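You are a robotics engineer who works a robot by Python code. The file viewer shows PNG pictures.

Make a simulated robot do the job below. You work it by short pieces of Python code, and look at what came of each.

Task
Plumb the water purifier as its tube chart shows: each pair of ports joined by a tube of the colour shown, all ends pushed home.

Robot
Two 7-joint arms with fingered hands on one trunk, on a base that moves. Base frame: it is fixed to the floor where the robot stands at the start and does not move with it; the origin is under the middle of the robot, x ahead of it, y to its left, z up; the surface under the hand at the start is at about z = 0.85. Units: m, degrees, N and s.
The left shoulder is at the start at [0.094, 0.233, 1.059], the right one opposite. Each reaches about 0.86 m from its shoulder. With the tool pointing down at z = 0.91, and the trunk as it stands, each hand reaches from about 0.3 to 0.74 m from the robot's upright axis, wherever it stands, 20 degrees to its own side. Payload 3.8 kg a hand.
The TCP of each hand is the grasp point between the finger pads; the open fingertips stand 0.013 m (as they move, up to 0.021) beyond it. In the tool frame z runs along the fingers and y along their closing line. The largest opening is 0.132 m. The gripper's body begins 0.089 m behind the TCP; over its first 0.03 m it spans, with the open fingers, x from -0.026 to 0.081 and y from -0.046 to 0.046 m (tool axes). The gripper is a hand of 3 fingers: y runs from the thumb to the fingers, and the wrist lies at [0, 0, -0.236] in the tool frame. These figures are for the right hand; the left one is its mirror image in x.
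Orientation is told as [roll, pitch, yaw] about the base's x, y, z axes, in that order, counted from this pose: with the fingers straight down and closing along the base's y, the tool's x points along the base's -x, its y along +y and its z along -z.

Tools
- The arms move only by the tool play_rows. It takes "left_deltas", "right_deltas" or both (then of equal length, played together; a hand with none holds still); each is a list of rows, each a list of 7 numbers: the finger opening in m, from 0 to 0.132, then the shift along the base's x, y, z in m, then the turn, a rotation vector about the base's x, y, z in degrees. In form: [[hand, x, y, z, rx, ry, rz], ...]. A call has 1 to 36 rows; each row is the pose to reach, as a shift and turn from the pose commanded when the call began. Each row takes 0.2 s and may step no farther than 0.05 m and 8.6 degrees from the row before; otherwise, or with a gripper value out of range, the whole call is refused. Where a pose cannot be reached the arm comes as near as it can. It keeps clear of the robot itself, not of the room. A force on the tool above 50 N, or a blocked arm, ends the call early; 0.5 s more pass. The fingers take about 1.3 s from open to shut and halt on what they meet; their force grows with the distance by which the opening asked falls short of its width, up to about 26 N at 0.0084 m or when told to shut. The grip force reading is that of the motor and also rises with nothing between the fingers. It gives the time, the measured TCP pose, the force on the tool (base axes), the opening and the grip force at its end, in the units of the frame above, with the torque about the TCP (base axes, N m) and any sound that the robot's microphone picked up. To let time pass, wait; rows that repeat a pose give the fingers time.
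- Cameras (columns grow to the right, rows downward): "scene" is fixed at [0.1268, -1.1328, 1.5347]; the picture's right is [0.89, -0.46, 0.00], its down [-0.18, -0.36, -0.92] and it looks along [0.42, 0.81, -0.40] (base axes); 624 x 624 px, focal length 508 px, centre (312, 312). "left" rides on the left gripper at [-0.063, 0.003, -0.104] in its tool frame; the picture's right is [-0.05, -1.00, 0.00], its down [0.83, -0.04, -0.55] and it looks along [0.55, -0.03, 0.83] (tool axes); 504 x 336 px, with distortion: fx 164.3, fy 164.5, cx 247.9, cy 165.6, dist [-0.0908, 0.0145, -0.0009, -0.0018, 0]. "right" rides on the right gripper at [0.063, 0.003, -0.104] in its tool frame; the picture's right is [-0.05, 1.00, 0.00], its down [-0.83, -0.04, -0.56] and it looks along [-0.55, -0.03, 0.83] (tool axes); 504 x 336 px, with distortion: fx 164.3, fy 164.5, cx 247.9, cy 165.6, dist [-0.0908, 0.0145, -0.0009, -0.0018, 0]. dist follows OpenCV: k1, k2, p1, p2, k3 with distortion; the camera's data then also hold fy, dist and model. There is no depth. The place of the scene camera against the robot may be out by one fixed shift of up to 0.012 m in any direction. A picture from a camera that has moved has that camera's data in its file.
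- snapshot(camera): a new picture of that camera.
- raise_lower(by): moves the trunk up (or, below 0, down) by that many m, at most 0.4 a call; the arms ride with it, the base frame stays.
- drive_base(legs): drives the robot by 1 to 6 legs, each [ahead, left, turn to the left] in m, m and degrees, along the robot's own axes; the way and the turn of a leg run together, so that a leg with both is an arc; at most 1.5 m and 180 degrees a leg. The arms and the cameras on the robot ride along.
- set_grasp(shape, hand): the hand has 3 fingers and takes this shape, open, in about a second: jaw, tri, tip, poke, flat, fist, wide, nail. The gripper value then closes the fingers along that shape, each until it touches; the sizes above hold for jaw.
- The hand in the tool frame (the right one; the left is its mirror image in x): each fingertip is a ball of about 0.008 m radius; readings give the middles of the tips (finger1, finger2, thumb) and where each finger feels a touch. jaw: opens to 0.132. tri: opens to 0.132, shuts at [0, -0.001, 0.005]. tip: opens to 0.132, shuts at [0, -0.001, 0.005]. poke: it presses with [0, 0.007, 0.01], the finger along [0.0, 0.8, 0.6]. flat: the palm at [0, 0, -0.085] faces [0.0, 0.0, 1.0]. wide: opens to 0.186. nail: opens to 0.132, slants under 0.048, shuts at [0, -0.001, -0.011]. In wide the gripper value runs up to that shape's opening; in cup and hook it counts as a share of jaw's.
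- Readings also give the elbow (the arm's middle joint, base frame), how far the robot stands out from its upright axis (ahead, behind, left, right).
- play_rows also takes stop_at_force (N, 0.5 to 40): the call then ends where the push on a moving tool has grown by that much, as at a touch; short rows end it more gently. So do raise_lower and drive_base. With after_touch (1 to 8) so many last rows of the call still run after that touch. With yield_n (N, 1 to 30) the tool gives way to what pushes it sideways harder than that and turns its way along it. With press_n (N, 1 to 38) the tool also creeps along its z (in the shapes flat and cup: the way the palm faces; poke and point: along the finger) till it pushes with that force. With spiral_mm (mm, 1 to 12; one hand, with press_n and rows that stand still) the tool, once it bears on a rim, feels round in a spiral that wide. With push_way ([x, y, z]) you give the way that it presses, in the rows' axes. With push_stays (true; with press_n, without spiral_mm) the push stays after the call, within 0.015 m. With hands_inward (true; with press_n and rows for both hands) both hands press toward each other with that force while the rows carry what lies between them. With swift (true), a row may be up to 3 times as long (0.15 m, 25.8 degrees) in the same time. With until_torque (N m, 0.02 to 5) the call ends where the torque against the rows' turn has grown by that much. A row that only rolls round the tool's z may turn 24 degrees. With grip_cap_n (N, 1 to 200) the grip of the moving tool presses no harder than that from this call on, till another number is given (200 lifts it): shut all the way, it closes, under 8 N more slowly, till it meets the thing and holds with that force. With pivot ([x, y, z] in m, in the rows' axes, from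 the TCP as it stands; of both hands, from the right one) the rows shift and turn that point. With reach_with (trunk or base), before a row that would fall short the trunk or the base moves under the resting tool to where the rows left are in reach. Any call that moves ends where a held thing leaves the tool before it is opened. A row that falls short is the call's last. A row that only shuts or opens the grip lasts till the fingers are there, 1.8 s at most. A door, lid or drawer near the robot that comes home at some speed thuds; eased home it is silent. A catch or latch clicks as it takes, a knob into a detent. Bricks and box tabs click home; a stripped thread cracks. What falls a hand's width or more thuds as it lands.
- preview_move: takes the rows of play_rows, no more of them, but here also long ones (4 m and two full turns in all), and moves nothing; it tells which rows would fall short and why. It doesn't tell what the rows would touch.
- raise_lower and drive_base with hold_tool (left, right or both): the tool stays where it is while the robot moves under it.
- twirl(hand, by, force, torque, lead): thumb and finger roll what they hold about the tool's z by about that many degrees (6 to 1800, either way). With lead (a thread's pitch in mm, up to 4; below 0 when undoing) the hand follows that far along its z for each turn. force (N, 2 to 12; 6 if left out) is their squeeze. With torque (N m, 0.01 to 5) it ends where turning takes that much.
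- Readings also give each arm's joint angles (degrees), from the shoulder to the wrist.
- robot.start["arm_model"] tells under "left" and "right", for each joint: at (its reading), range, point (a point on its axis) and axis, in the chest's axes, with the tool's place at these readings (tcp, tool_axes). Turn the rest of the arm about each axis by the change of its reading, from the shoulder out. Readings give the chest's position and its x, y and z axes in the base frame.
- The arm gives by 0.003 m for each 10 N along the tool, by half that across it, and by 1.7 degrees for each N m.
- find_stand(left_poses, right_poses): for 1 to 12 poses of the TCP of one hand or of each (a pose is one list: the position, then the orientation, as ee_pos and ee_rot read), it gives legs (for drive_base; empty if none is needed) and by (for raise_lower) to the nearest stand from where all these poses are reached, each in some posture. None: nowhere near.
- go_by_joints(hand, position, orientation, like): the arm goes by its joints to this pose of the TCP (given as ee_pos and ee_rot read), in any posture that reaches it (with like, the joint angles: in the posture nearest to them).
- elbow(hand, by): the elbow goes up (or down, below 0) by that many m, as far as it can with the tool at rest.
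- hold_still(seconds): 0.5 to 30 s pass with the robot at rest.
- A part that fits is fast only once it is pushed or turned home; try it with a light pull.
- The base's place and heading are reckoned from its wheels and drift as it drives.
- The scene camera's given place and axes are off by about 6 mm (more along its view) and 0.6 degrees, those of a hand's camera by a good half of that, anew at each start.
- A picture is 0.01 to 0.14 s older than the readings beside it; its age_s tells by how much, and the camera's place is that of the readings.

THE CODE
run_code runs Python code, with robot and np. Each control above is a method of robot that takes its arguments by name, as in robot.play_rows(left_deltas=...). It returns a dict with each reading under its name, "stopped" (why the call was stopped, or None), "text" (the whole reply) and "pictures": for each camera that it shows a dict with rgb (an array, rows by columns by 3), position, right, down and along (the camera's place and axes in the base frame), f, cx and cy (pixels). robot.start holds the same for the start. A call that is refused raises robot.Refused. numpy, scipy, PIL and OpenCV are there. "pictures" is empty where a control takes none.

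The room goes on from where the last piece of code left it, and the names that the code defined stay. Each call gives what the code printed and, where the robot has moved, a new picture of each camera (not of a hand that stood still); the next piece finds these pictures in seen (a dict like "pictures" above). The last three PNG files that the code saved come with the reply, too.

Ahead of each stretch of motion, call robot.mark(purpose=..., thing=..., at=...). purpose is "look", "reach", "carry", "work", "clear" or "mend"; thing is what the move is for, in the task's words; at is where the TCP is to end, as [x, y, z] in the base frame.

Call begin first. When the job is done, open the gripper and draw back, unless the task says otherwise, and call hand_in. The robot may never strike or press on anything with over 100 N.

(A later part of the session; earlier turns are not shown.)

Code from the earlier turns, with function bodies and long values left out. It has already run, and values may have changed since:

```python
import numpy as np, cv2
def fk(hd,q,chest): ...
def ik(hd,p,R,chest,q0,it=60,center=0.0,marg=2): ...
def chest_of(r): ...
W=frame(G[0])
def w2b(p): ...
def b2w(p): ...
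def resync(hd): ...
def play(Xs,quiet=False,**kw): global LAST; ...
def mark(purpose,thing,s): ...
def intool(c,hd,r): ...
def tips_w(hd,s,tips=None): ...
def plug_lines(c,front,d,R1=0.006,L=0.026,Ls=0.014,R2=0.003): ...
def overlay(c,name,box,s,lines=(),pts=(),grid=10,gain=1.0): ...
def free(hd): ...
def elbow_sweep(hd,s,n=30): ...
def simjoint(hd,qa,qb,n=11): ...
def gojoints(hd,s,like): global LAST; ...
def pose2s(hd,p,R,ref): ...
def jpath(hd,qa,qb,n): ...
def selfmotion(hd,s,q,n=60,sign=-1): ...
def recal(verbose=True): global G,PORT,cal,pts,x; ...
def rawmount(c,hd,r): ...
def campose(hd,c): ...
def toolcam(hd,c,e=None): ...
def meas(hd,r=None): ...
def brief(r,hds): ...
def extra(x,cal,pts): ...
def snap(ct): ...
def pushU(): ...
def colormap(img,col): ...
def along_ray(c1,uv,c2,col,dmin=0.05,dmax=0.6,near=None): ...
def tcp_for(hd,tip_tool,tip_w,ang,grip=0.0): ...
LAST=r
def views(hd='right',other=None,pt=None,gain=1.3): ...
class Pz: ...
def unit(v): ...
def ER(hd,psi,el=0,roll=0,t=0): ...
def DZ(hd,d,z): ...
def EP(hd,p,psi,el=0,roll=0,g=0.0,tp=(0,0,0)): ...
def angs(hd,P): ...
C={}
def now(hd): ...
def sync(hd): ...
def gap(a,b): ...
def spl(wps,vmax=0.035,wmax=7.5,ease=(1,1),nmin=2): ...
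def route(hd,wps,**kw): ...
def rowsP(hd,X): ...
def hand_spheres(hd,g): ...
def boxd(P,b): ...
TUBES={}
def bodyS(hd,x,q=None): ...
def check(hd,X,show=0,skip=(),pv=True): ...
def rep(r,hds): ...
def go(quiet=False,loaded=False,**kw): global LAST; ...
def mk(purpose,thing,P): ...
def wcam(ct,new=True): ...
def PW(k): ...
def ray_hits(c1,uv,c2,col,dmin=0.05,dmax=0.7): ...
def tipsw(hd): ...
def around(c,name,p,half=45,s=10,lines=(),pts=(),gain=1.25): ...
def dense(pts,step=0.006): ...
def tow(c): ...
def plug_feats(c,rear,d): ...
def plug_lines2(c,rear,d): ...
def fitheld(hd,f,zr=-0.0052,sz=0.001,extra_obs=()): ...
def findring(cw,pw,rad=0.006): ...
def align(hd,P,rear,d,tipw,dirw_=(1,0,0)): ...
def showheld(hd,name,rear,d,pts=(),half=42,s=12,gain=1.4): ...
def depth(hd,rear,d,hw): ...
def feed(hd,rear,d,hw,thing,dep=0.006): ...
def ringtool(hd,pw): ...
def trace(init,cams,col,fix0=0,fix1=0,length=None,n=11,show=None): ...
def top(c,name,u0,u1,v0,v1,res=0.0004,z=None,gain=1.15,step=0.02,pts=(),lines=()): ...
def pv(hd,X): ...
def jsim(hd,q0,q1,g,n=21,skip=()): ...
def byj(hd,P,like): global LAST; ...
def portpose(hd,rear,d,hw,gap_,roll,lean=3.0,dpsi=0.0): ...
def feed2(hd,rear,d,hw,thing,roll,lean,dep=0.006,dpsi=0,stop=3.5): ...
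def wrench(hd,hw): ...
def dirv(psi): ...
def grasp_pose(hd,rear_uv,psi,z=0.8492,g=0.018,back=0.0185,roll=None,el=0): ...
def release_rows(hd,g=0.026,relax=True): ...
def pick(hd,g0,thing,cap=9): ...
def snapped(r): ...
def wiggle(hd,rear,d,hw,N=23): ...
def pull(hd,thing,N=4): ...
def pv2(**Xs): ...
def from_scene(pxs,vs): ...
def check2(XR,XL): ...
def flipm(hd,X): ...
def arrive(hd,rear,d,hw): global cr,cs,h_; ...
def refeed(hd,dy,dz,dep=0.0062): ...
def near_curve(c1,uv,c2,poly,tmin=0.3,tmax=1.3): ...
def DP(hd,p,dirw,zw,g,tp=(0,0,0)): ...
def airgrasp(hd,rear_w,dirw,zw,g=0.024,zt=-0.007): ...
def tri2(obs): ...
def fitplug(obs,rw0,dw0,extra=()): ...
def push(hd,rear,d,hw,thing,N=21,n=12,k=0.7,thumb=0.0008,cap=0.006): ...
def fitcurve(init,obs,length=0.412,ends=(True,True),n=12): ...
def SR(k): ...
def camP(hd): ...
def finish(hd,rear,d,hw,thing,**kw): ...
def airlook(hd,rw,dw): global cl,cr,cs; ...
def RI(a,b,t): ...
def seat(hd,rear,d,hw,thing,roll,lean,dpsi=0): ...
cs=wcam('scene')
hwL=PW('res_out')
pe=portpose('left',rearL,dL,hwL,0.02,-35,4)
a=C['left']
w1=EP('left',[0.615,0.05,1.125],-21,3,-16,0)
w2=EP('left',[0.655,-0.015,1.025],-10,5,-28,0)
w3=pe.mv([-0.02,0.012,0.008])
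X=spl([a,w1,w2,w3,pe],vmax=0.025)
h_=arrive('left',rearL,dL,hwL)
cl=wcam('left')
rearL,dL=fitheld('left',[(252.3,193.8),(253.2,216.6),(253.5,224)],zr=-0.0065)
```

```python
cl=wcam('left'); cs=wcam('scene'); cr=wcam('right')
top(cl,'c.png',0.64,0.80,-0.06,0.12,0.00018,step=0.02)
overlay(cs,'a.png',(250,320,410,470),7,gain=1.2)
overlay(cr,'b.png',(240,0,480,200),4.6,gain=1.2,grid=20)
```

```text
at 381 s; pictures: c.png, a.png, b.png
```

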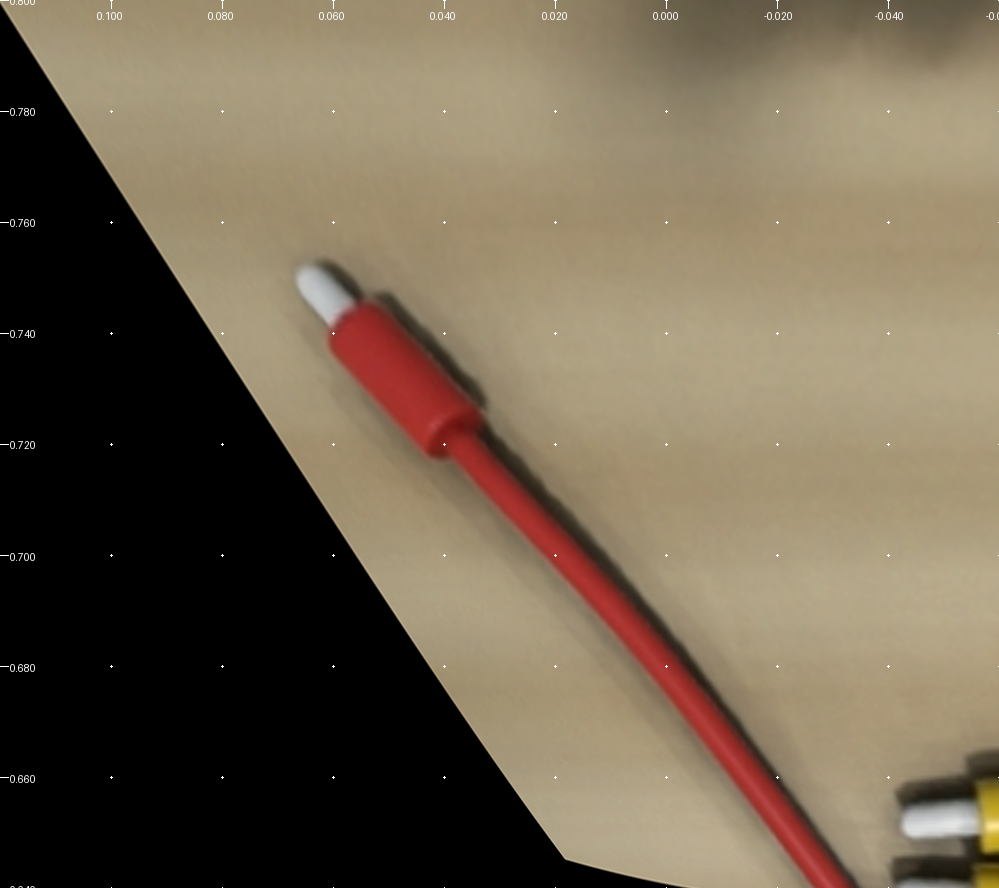

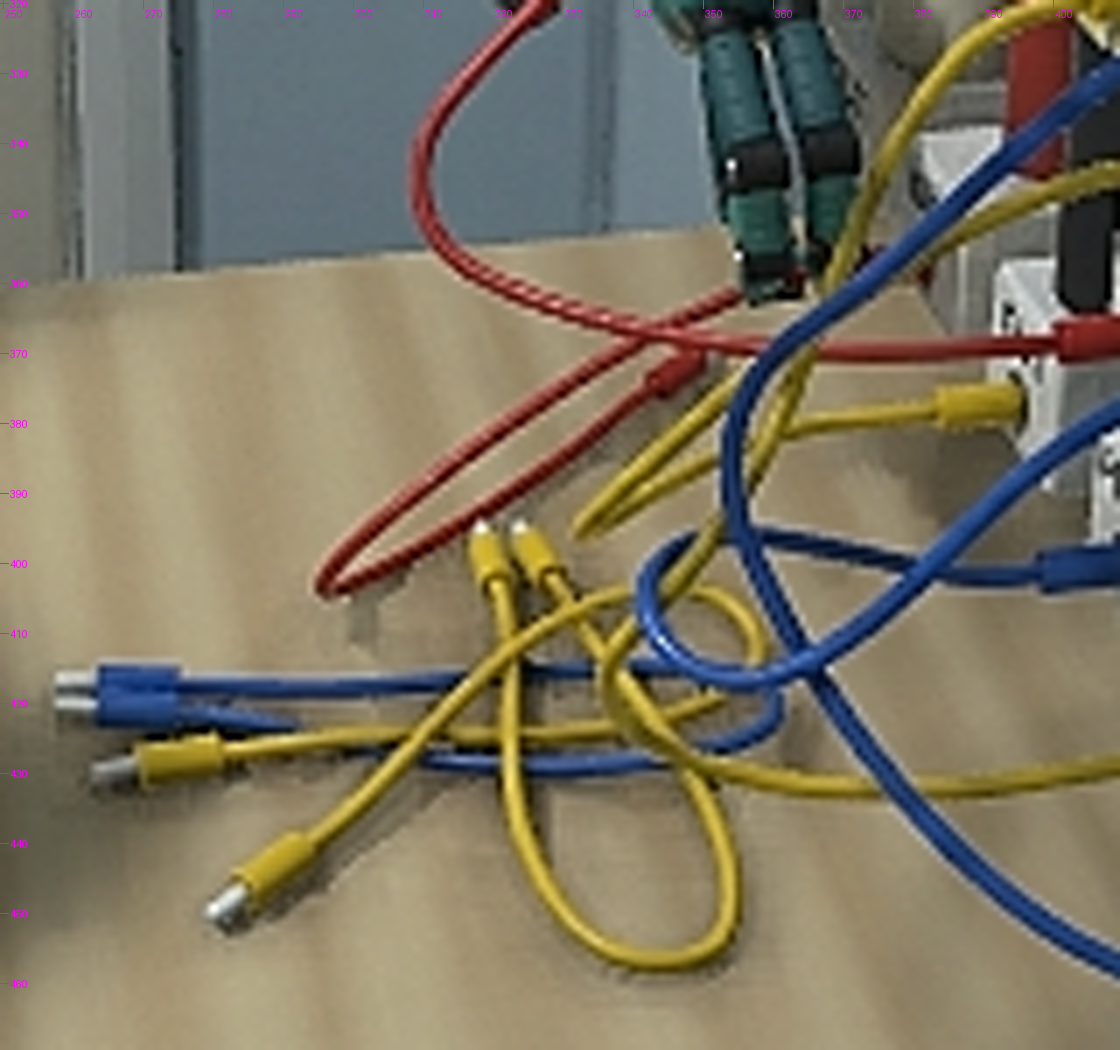

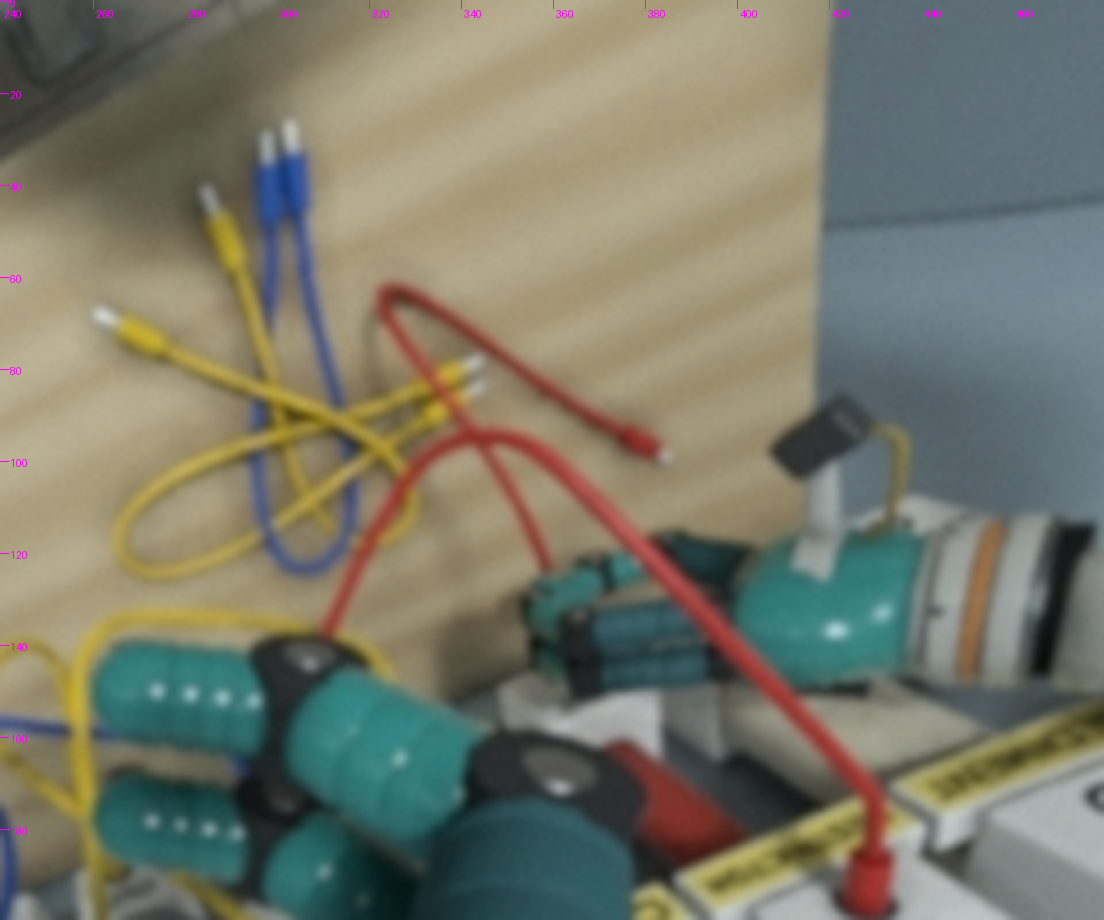

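```python
sa=np.array([(735,297),(650,338),(540,405),(430,482),(350,550),(322,585),(340,592),(400,563),(480,518),(570,460),(645,395)])/7+[250,320]-0.5
ra=np.array([(548,565),(520,500),(455,405),(410,345),(385,302),(400,290),(440,308),(500,355),(570,403),(620,432)])/4.6+[240,0]-0.5
init=np.array([SR('res_out'),[0.70,-0.085,0.96],[0.63,-0.09,0.93],[0.575,-0.085,0.89],[0.59,-0.06,0.865],[0.65,-0.025,0.858],[0.722,0.038,0.8563]])
R2c=fitcurve(init,[(cs,sa,0.7),(cr,ra,1.0)]); TUBES['R2']=R2c[:int(len(R2c)*0.6)]
ch=chest_of(LAST)
for el,roll in [(0,2),(3,2),(3,6),(3,-4),(5,8)]:
    g0=grasp_pose('right',(0.722,0.038),42,el=el,roll=roll)
    X=spl([C['right'],EP('right',[0.60,-0.05,1.15],15,2,2,0.02),g0.mv([-0.01,0,0.09]),g0])
    print(el,roll,'wrist',g0.at([0,0,-0.236]).round(3)); check('right',X[-5:],pv=False)
g0=grasp_pose('left',(0.722,0.038),42,el=3)
print(robot.preview_move(left_deltas=rowsP('left',spl([C['left'],EP('left',[0.69,0,0.96],20,4,-20,0.02),g0])))['text'])
```

```text
cost 8.2 [[0.753, -0.082, 0.968], [0.716, -0.081, 0.962], [0.68, -0.084, 0.948], [0.646, -0.091, 0.933], [0.613, -0.099, 0.917], [0.583, -0.101, 0.894], [0.578, -0.083, 0.863], [0.604, -0.057, 0.854], [0.634, -0.035, 0.852], [0.665, -0.013, 0.853], [0.694, 0.012, 0.856], [0.722, 0.038, 0.856]]
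0 2 wrist [0.714 0.02  1.085]
right rows 5 margin 10 ikerr 0.019 q end [100, -9, -82, 24, 94, -78, -80] {'table': (0.001, 4, 18), 'unit': (0.023, 4, 36), 'other': (-0.061, 2, 36), 'R1': (0.003, 4, 44)}
3 2 wrist [0.705 0.011 1.085]
right rows 5 margin 8 ikerr 0.0045 q end [101, -15, -81, 12, 95, -76, -87] {'table': (0.001, 4, 18), 'unit': (0.029, 4, 27), 'other': (-0.054, 3, 36), 'R1': (0.015, 4, 43)}
3 6 wrist [ 0.716 -0.001  1.084]
right rows 5 margin 10 ikerr 0.0054 q end [100, -13, -79, 13, 97, -76, -88] {'table': (-0.001, 4, 18), 'unit': (0.021, 4, 36), 'other': (-0.067, 4, 36), 'R1': (0.001, 4, 43)}
3 -4 wrist [0.688 0.03  1.084]
right rows 5 margin 6 ikerr 0.0042 q end [102, -17, -83, 12, 91, -77, -83] {'table': (-0.0, 4, 0), 'other': (-0.044, 1, 36)}
5 8 wrist [ 0.715 -0.012  1.082]
right rows 5 margin 13 ikerr 0.0006 q end [99, -10, -78, 16, 98, -75, -88] {'table': (-0.001, 4, 18), 'unit': (0.022, 4, 36), 'other': (-0.062, 4, 36), 'R1': (-0.01, 3, 43), 'R2': (0.029, 4, 37)}
every row is in reach
left fingertips at the last pose, as now bent (base frame): [[0.675, -0.175, 0.857], [0.697, -0.166, 0.859], [0.679, -0.157, 0.859]]
at 381 s; pictures: scene
```

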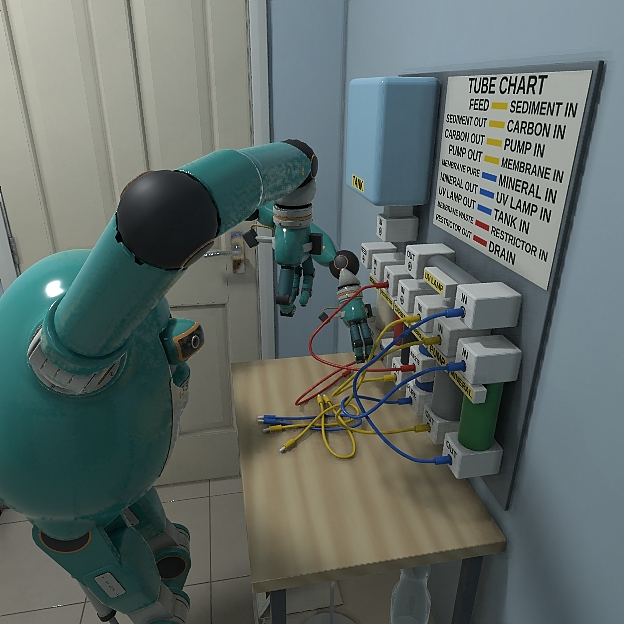

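```python
print([ (j['range']) for j in robot.start['arm_model']['left']['joints']] if 'joints' in robot.start['arm_model']['left'] else robot.start['arm_model']['left'].keys())
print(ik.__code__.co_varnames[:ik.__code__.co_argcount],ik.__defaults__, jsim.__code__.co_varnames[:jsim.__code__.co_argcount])
q0=np.array(LAST['left_joint angles'],float); ch=chest_of(LAST)
rng=np.random.default_rng(0)
for psi,roll in [(42,-2),(42,-6),(34,-4)]:
    g0=grasp_pose('left',(0.722,0.038),psi,el=3,roll=roll); S=[]
    for k in range(40):
        q,e=ik('left',w2b(g0.p),W@g0.R,ch,q0+rng.normal(size=7)*[30,15,40,10,30,10,20],it=60,center=0.0)
        if np.max(np.abs(e))<0.001 and q[5]>0 and q[6]>0: S.append(q)
    S=np.array(S); print(psi,roll,len(S))
    if len(S):
        S=S[np.argsort(S[:,6])]
        for q in S[::max(1,len(S)//6)]: print('  ',q.round(0), 'elbow',b2w(fk('left',q,ch)[2][3]).round(2))
print(b2w(LAST['left_elbow']) if 'left_elbow' in LAST else [k for k in LAST if 'elb' in k])
```

```text
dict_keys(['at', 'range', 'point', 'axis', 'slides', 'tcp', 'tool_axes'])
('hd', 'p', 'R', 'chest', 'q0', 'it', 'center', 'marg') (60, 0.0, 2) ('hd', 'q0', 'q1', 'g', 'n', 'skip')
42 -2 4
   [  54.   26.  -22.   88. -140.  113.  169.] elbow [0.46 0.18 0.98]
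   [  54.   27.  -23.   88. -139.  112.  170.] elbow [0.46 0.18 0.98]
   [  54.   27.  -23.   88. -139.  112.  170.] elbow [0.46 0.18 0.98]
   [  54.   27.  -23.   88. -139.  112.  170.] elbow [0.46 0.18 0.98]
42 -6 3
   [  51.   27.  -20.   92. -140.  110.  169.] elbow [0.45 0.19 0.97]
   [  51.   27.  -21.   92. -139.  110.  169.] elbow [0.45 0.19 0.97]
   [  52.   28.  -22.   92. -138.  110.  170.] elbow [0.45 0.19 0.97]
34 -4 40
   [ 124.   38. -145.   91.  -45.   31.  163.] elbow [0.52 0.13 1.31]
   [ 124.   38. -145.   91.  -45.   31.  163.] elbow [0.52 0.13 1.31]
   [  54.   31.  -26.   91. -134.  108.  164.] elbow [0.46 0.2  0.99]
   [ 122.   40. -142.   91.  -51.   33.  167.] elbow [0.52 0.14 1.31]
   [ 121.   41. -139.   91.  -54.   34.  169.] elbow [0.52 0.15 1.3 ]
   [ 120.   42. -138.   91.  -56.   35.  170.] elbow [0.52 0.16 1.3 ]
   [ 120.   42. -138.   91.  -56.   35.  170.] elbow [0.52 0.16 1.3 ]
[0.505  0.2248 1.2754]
at 381 s; pictures: none, as the robot has not moved
```

```python
R_=release_rows('left'); a=R_[-1]
w1=a.mv(-a.R[:,2]*0.028+[-0.006,0,0])
w2=EP('left',[0.703,-0.02,0.965],14,5,-20,0.022)
hvL=grasp_pose('left',(0.722,0.038),37,el=3,roll=-3,z=0.877)
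X=R_+spl([a,w1,w2,Pz(hvL.p+[-0.002,-0.006,0.028],RI(w2,hvL,0.8),0.02),hvL],vmax=0.022,wmax=6)
check('left',X+[hvL.mv([0,0,-0.028])],pv=False); print(len(X)); print(pv2(left=X+[hvL.mv([0,0,-0.028])])[:300])
```

```text
left rows 15 margin 2 ikerr 0.0001 q end [122, 39, -141, 90, -50, 34, 170] {'table': (0.0, 14, 18), 'unit': (0.007, 0, 39), 'R2': (0.002, 0, 18)}
14
every row is in reach
left fingertips at the last pose, as now bent (base frame): [[0.674, -0.173, 0.857], [0.697, -0.165, 0.859], [0.68, -0.155, 0.859]]
at 381 s; pictures: scene
```

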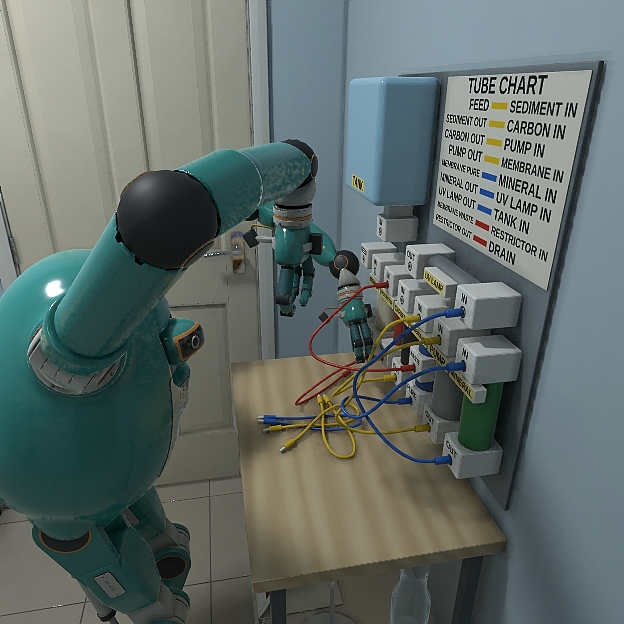

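```python
hvL=grasp_pose('left',(0.722,0.038),37,el=2,roll=-3,z=0.877)
X=R_+spl([a,w1,w2,Pz(hvL.p+[-0.002,-0.006,0.028],RI(w2,hvL,0.8),0.02),hvL],vmax=0.022,wmax=6)
mk('reach','free end of the second red tube',hvL)
r=go(left=X,loaded=True)
cl=wcam('left'); cs=wcam('scene'); print(b2w(LAST['left_elbow']))
top(cl,'c.png',0.67,0.77,-0.02,0.10,0.00012,step=0.01,pts=[(0.722,0.038)])
```

```text
left t 385.7 p [0.704  0.0251 0.8758] ang [37.2  2.  -3. ] err [-3.2 -1.8 -1.2] F [ 0.6  0.3 -0.5] Fm  w 0.0195 gf 0.0 q [126, 39, -145, 91, -42, 35, 164]
[0.5142 0.1319 1.3286]
at 386 s; pictures: scene, left, c.png
```

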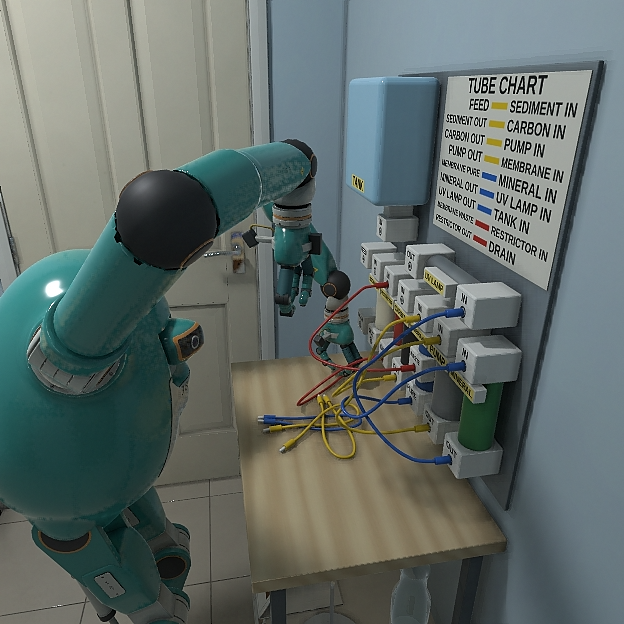

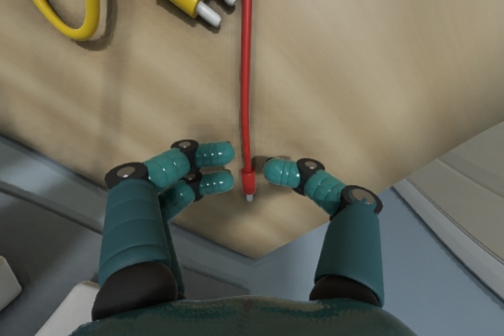

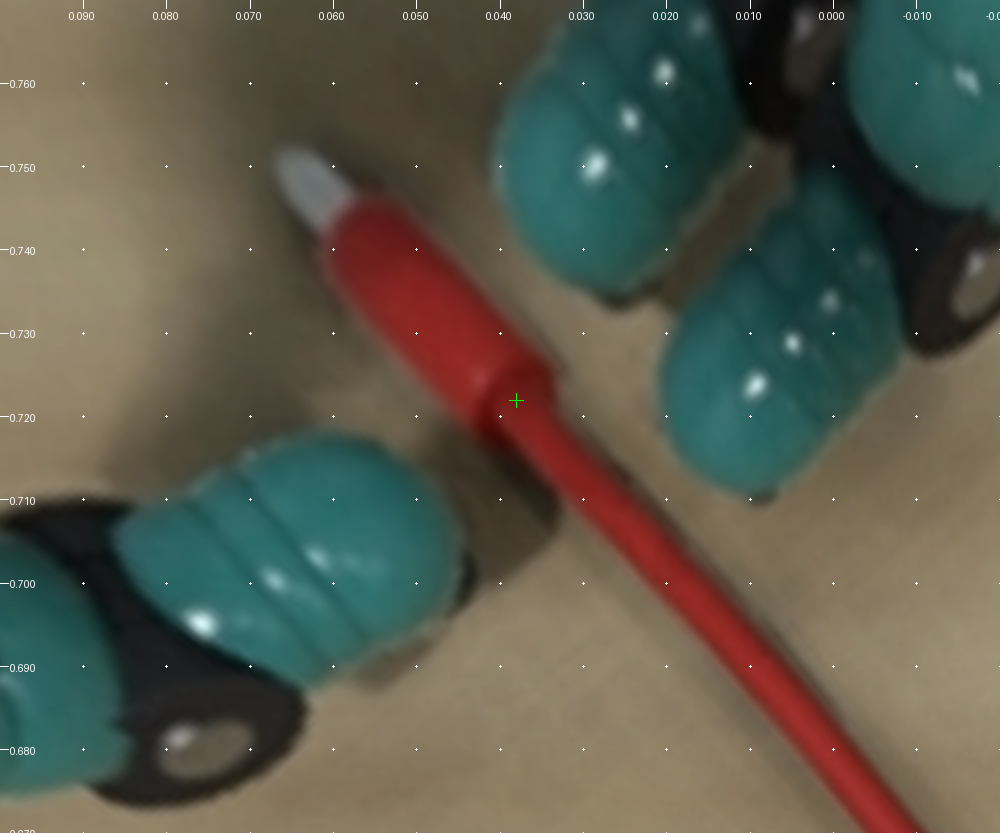

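```python
m=now('left'); C['left']=Pz(m.p,C['left'].R,C['left'].g)
r=pick('left',grasp_pose('left',(0.7218,0.0378),40.5,g=0.018,el=1,roll=-2),'free end of the second red tube')
```

```text
left t 386.9 p [0.7071 0.0269 0.8497] ang [40.4  0.8 -1.8] err [-0.6  1.1  0.5] F [ 0.8 -0.4  0.6] Fm  w 0.0195 gf 0.0 q [122, 36, -144, 87, -40, 36, 165]
left t 389.1 p [0.7062 0.026  0.8479] ang [40.3  0.9 -1.8] err [-1.5  0.2 -1.3] F [0.1 0.3 1.6] Fm [0.2 0.1 1.7] w 0.0 gf 9.1 q [122, 36, -144, 87, -40, 35, 165]
   tips [[-0.0126, 0.0064, -0.0104], [0.0116, 0.0048, -0.0101], [0.0001, -0.0122, -0.0114]] touch [[-0.0129, 0.0047, -0.0019], None, [-0.0008, -0.0113, -0.0021]]
at 389 s; pictures: scene, left, a.png
```

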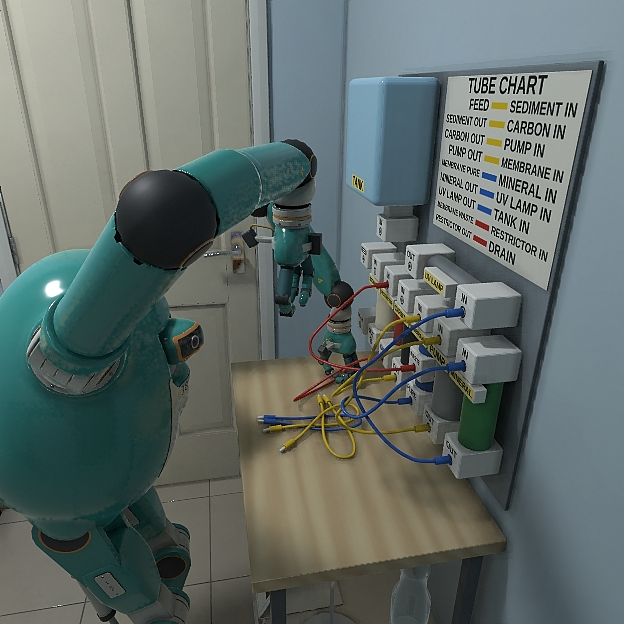

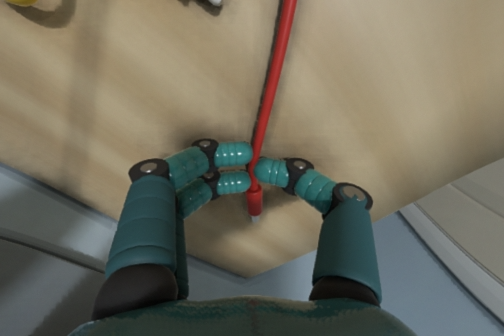

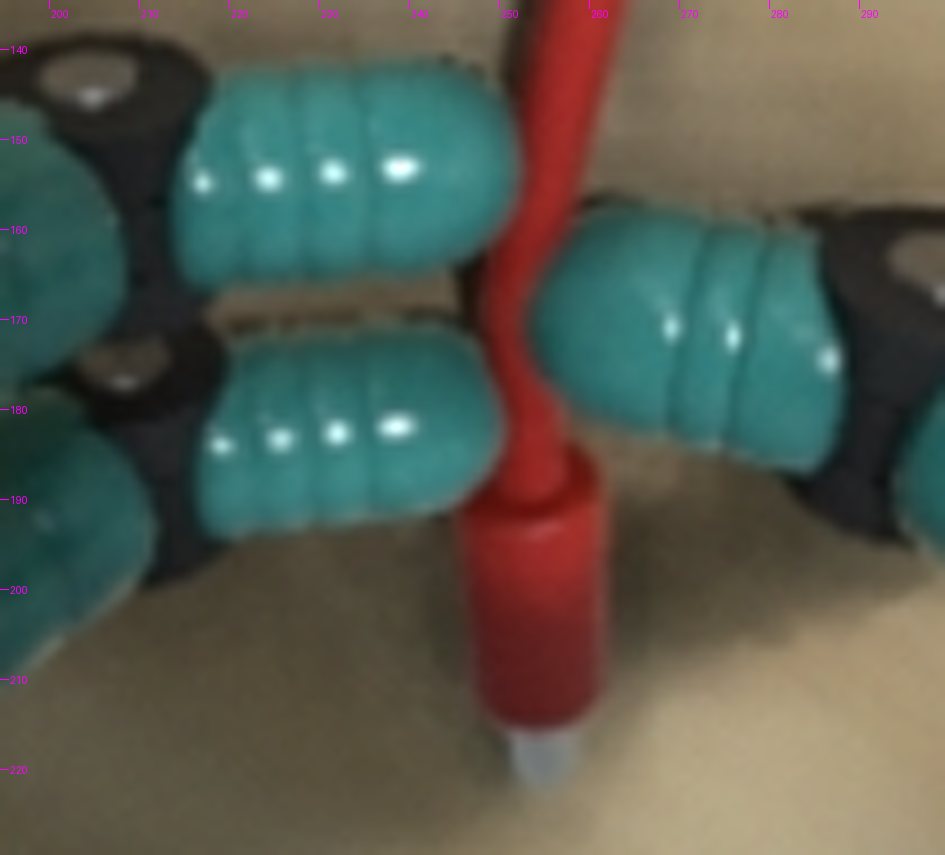

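```python
rearL,dL=fitheld('left',[(253.9,192),(255,215.6),(255.5,223)],zr=-0.006)
hwL=PW('drain'); pe=portpose('left',rearL,dL,hwL,0.02,-22,4); pf=portpose('left',rearL,dL,hwL,-0.0154,-22,4)
a=C['left']; a.g=0
L_=[a.mv([0,0,0.004]),a.mv([-0.001,0,0.012]),a.mv([-0.003,0.001,0.024])]
X=L_+spl([L_[-1],Pz([0.690,0.055,0.925],RI(a,pe,0.55),0),Pz(pe.p+[-0.010,-0.005,-0.004],RI(a,pe,0.93),0),pe],vmax=0.018,wmax=6,ease=(0,1))
check('left',X+[pf],pv=False); print(pv2(left=X+[pf])[:30])
mk('carry','second red tube to DRAIN',pe)
r=go(left=X,loaded=True); C['left'].g=0
h_=arrive('left',rearL,dL,hwL)
```

```text
held: rear [18.2 -5.4 -6. ] yaw,pitch [-6.3 -1.4] tip [58.8 -9.9 -7. ] res [-0.   0.1  0.1 -0.2 -0.1  0.1 -0.  -0.1]
left rows 14 margin 3 ikerr 0.0001 q end [98, 70, -92, 84, -58, 62, 109] {'table': (0.004, 0, 18), 'unit': (0.005, 13, 39)}
every row is in reach
left fin
left t 392.2 p [0.7001 0.0919 0.9597] ang [ -4.3   5.9 -21.6] err [0.9 0.6 0.2] F [ 0.3 -0.1 -1.4] Fm  w 0.0 gf 9.2 q [112, 72, -116, 92, -47, 51, 106]
   tips [[-0.0126, 0.0064, -0.0104], [0.0116, 0.0048, -0.0101], [-0.0001, -0.0111, -0.0109]] touch None
ring [0.  1.8 0.4] 0.61
at 392 s; pictures: scene, left, a.png, b.png
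```

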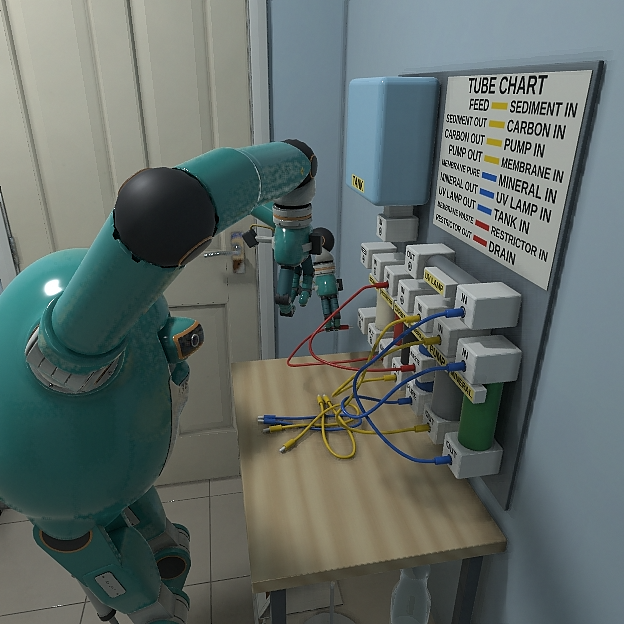

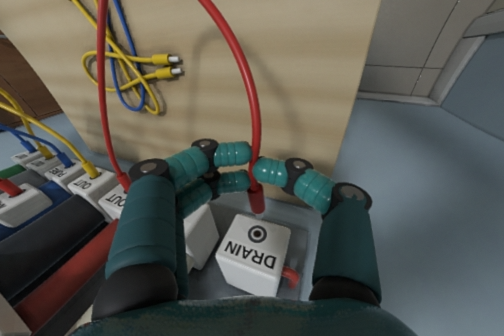

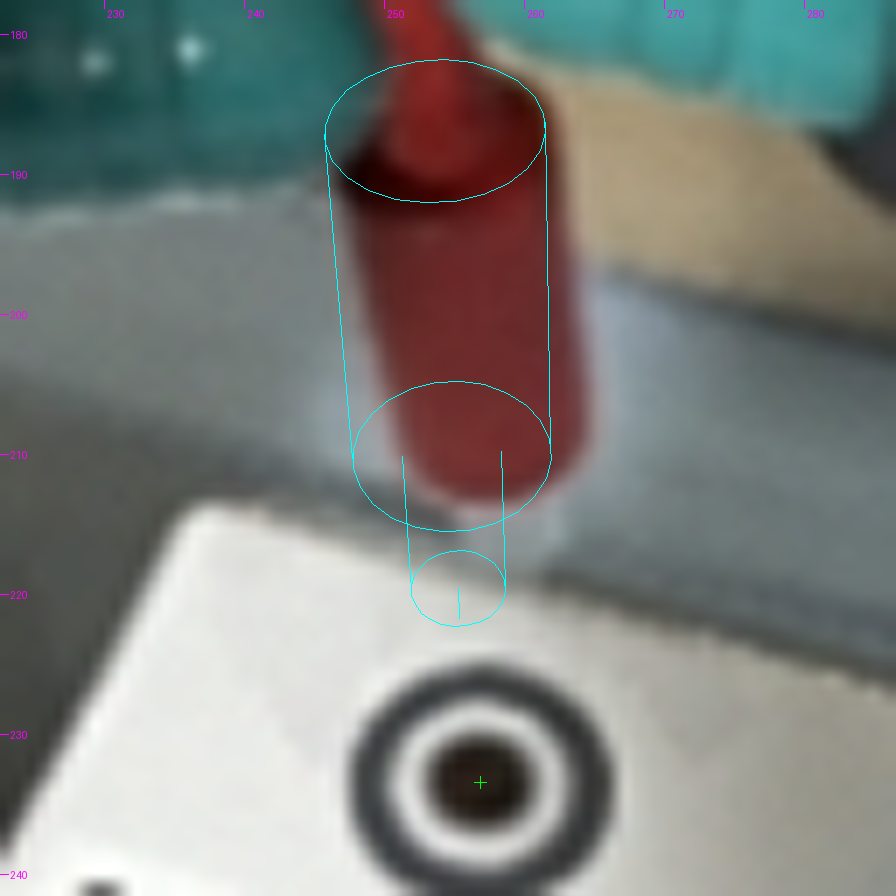

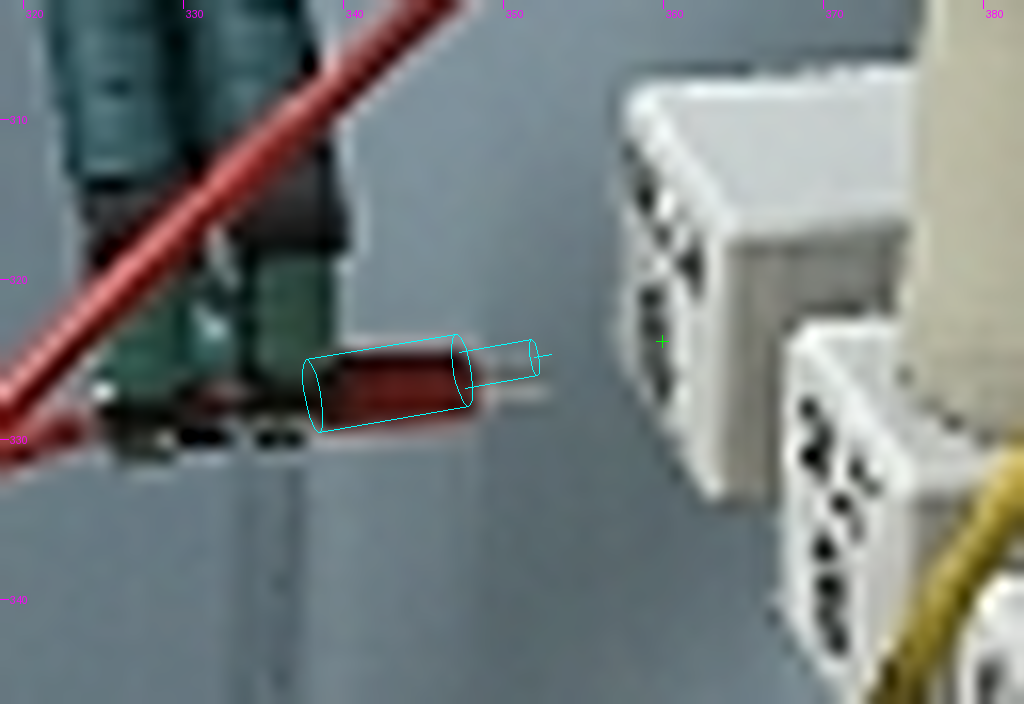

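```python
cl=wcam('left'); cs=wcam('scene'); overlay(cl,'a.png',(234,176,280,244),14,gain=1.4); overlay(cs,'b.png',(330,314,366,338),26,gain=1.3)
rearL,dL=fitheld('left',[(254.9,192.6),(258.0,213.6),(259.5,220.3)],zr=-0.0062,extra_obs=[(cs,0.0409,(353.2,326.2),0.6)])
showheld('left','c.png',rearL,dL,[h_],half=32,s=14,gain=1.4)
```

```text
held: rear [18.6 -5.7 -5.7] yaw,pitch [-10.9   3.1] tip [ 58.8 -13.4  -3.5] res [-0.1  0.   0.5  0.4 -0.4 -0.4  0.5  0.3 -0.4 -0.5]
at 392 s; pictures: a.png, b.png, c.png
```

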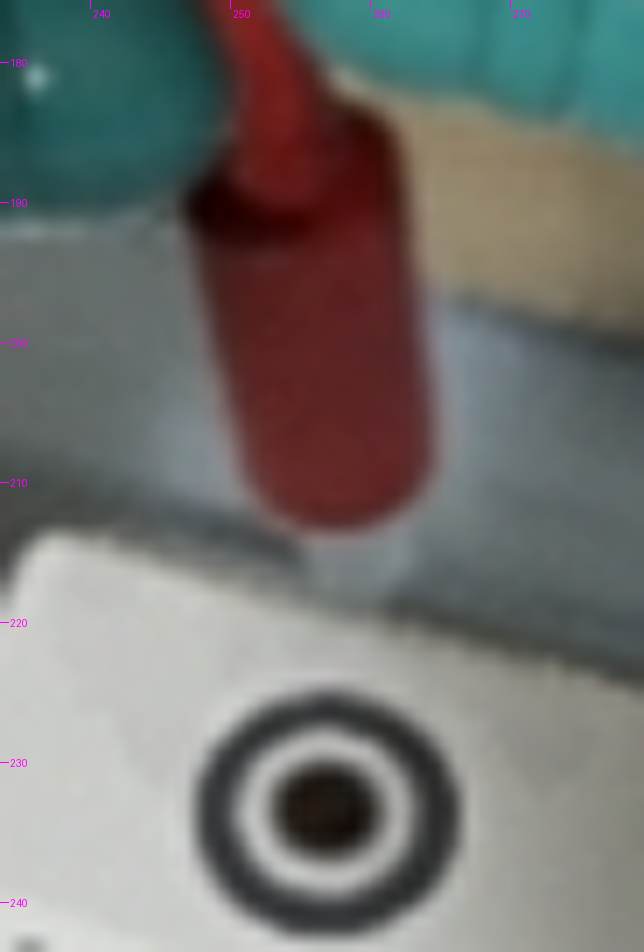

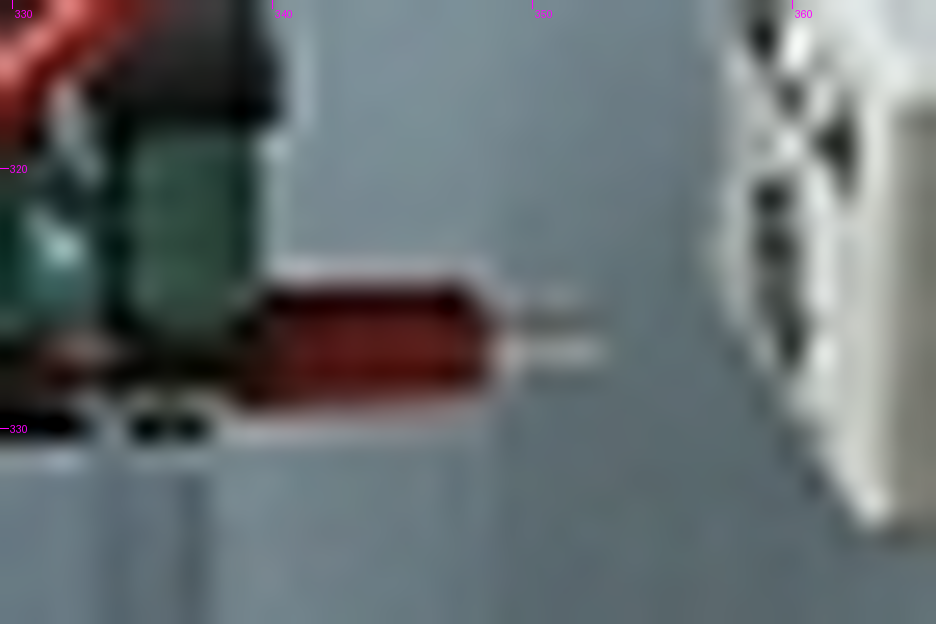

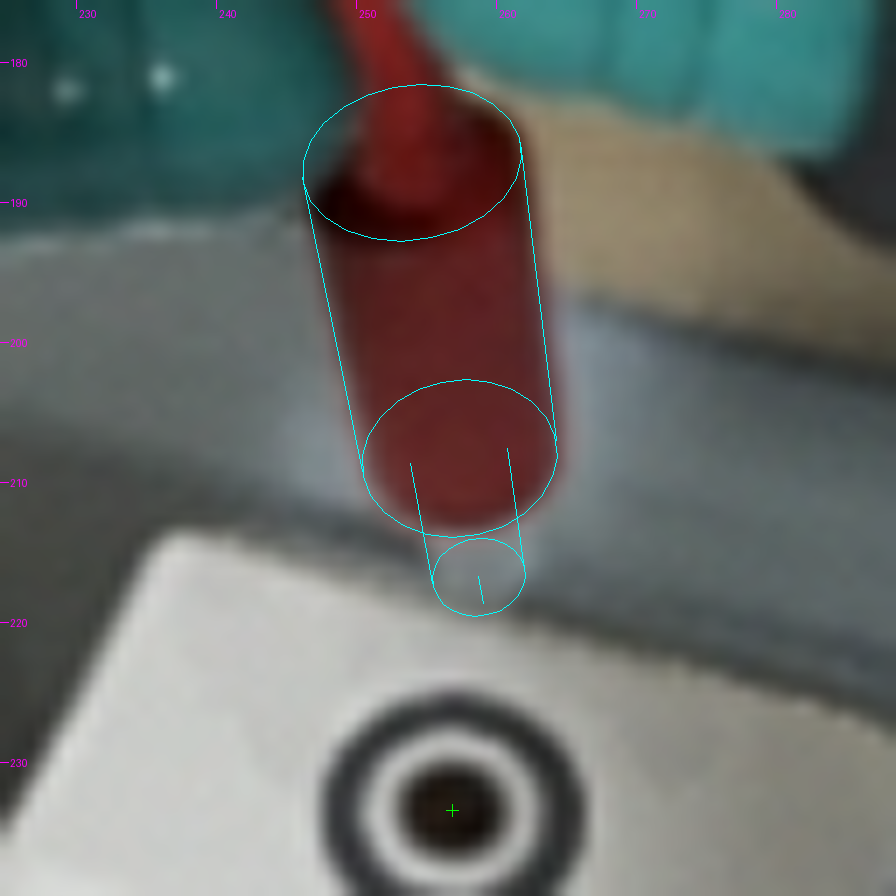

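```python
rearL,dL=fitheld('left',[(255.0,192.8),(258.2,213.6),(259.6,220.3)],zr=-0.0062,extra_obs=[(cs,0.0409,(353.0,326.3),0.6)])
ok=seat('left',rearL,dL,h_,'second red tube at DRAIN',-22,4)
```

```text
held: rear [18.6 -5.8 -5.9] yaw,pitch [-11.    3.4] tip [ 58.7 -13.6  -3.5] res [-0.1 -0.   0.4  0.5 -0.3 -0.5  0.3  0.3 -0.1 -0.6]
tip-hole [-18.6   0.9  -4.9]
left t 393.9 p [0.723  0.0949 0.9615] ang [ -8.7   7.4 -20.8] err [-1.3 -0.7 -1. ] F [-1.8 -1.1  0.3] Fm  w 0.0 gf 9.2 q [110, 70, -113, 86, -46, 54, 99]
   tips [[-0.0126, 0.0064, -0.0104], [0.0116, 0.0048, -0.0101], [-0.0001, -0.0111, -0.0109]] touch None
depth [ 4.7 -0.7 -1.3]
side shift [ 0.   0.9 -0.1]
left t 396.5 p [0.7371 0.0974 0.9618] ang [ -8.7   7.3 -20.9] err [12.8  0.9 -0.6] F [-20.2  -0.3   1.6] Fm [-17.9  -0.    1.1] w 0.0 gf 9.6 q [108, 67, -112, 80, -45, 57, 96]
   tips [[-0.0126, 0.0064, -0.0104], [0.0119, 0.0059, -0.01], [-0.0001, -0.0111, -0.0109]] touch [None, [0.0159, 0.0029, -0.0099], None]
  >> heard: snap
depth [18.8  1.9 -1.2]
F [-17.9  -0.    1.1] M at hole [ 0.023 -0.067  0.056]
left t 397.8 p [0.7313 0.097  0.9621] ang [ -8.6   7.8 -20.8] err [-1.3 -0.4  0.3] F [5.7 0.4 0.4] Fm [ 4.1 -0.4 -0.2] w 0.0 gf 9.1 q [109, 69, -112, 84, -46, 55, 98]
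   tips [[-0.0126, 0.0064, -0.0104], [0.0119, 0.0059, -0.01], [-0.0001, -0.0111, -0.0109]] touch None
pull moved mm -5.7
SNAP True
at 398 s; pictures: scene, left, a.png, b.png
```

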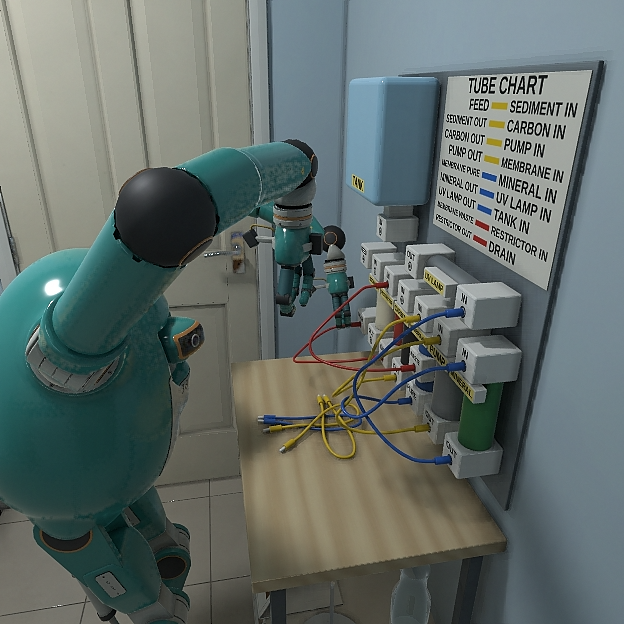

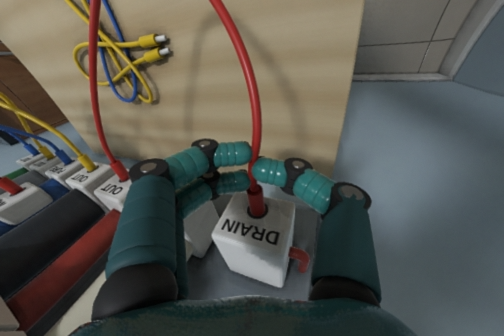

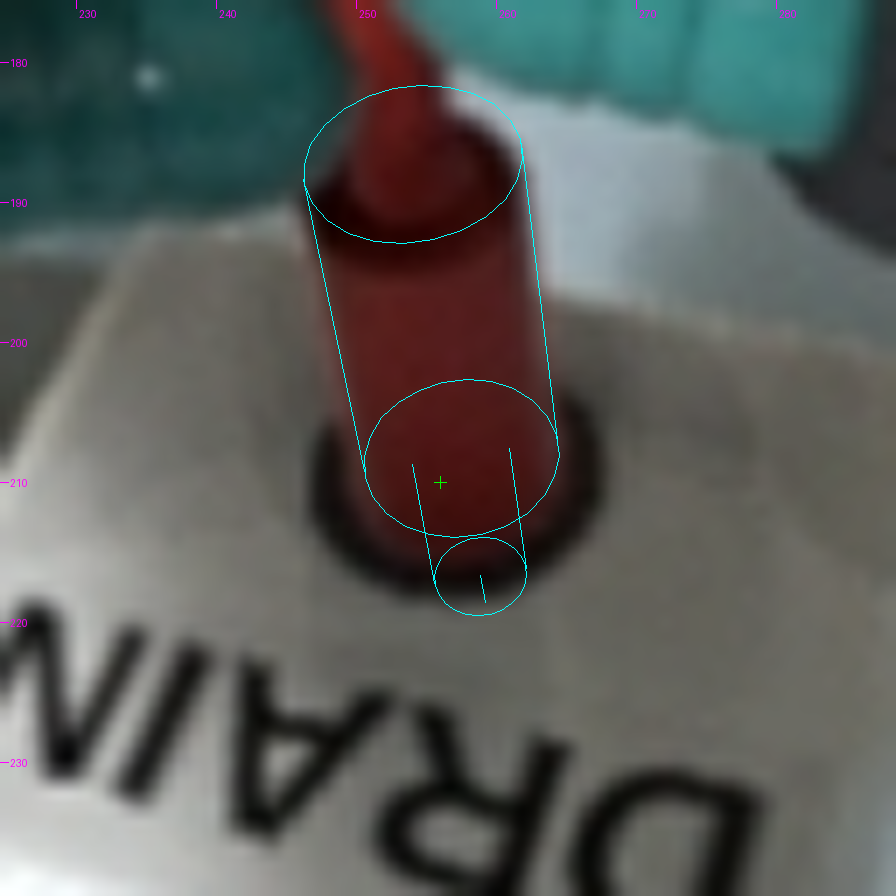

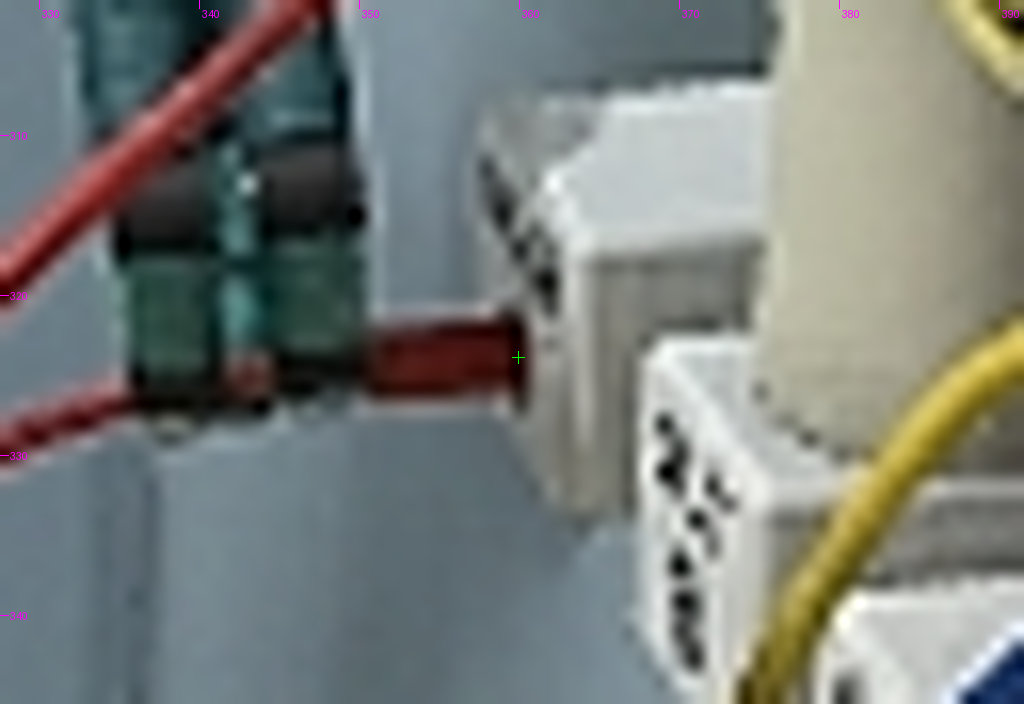

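```python
cl=wcam('left'); cs=wcam('scene'); cr=wcam('right')
overlay(cs,'a.png',(250,310,410,470),7,gain=1.2)
overlay(cr,'b.png',(240,0,480,200),4.6,gain=1.2,grid=20)
top(cr,'c.png',0.46,0.74,-0.32,0.0,0.0003)
```

```text
at 398 s; pictures: a.png, b.png, c.png
```

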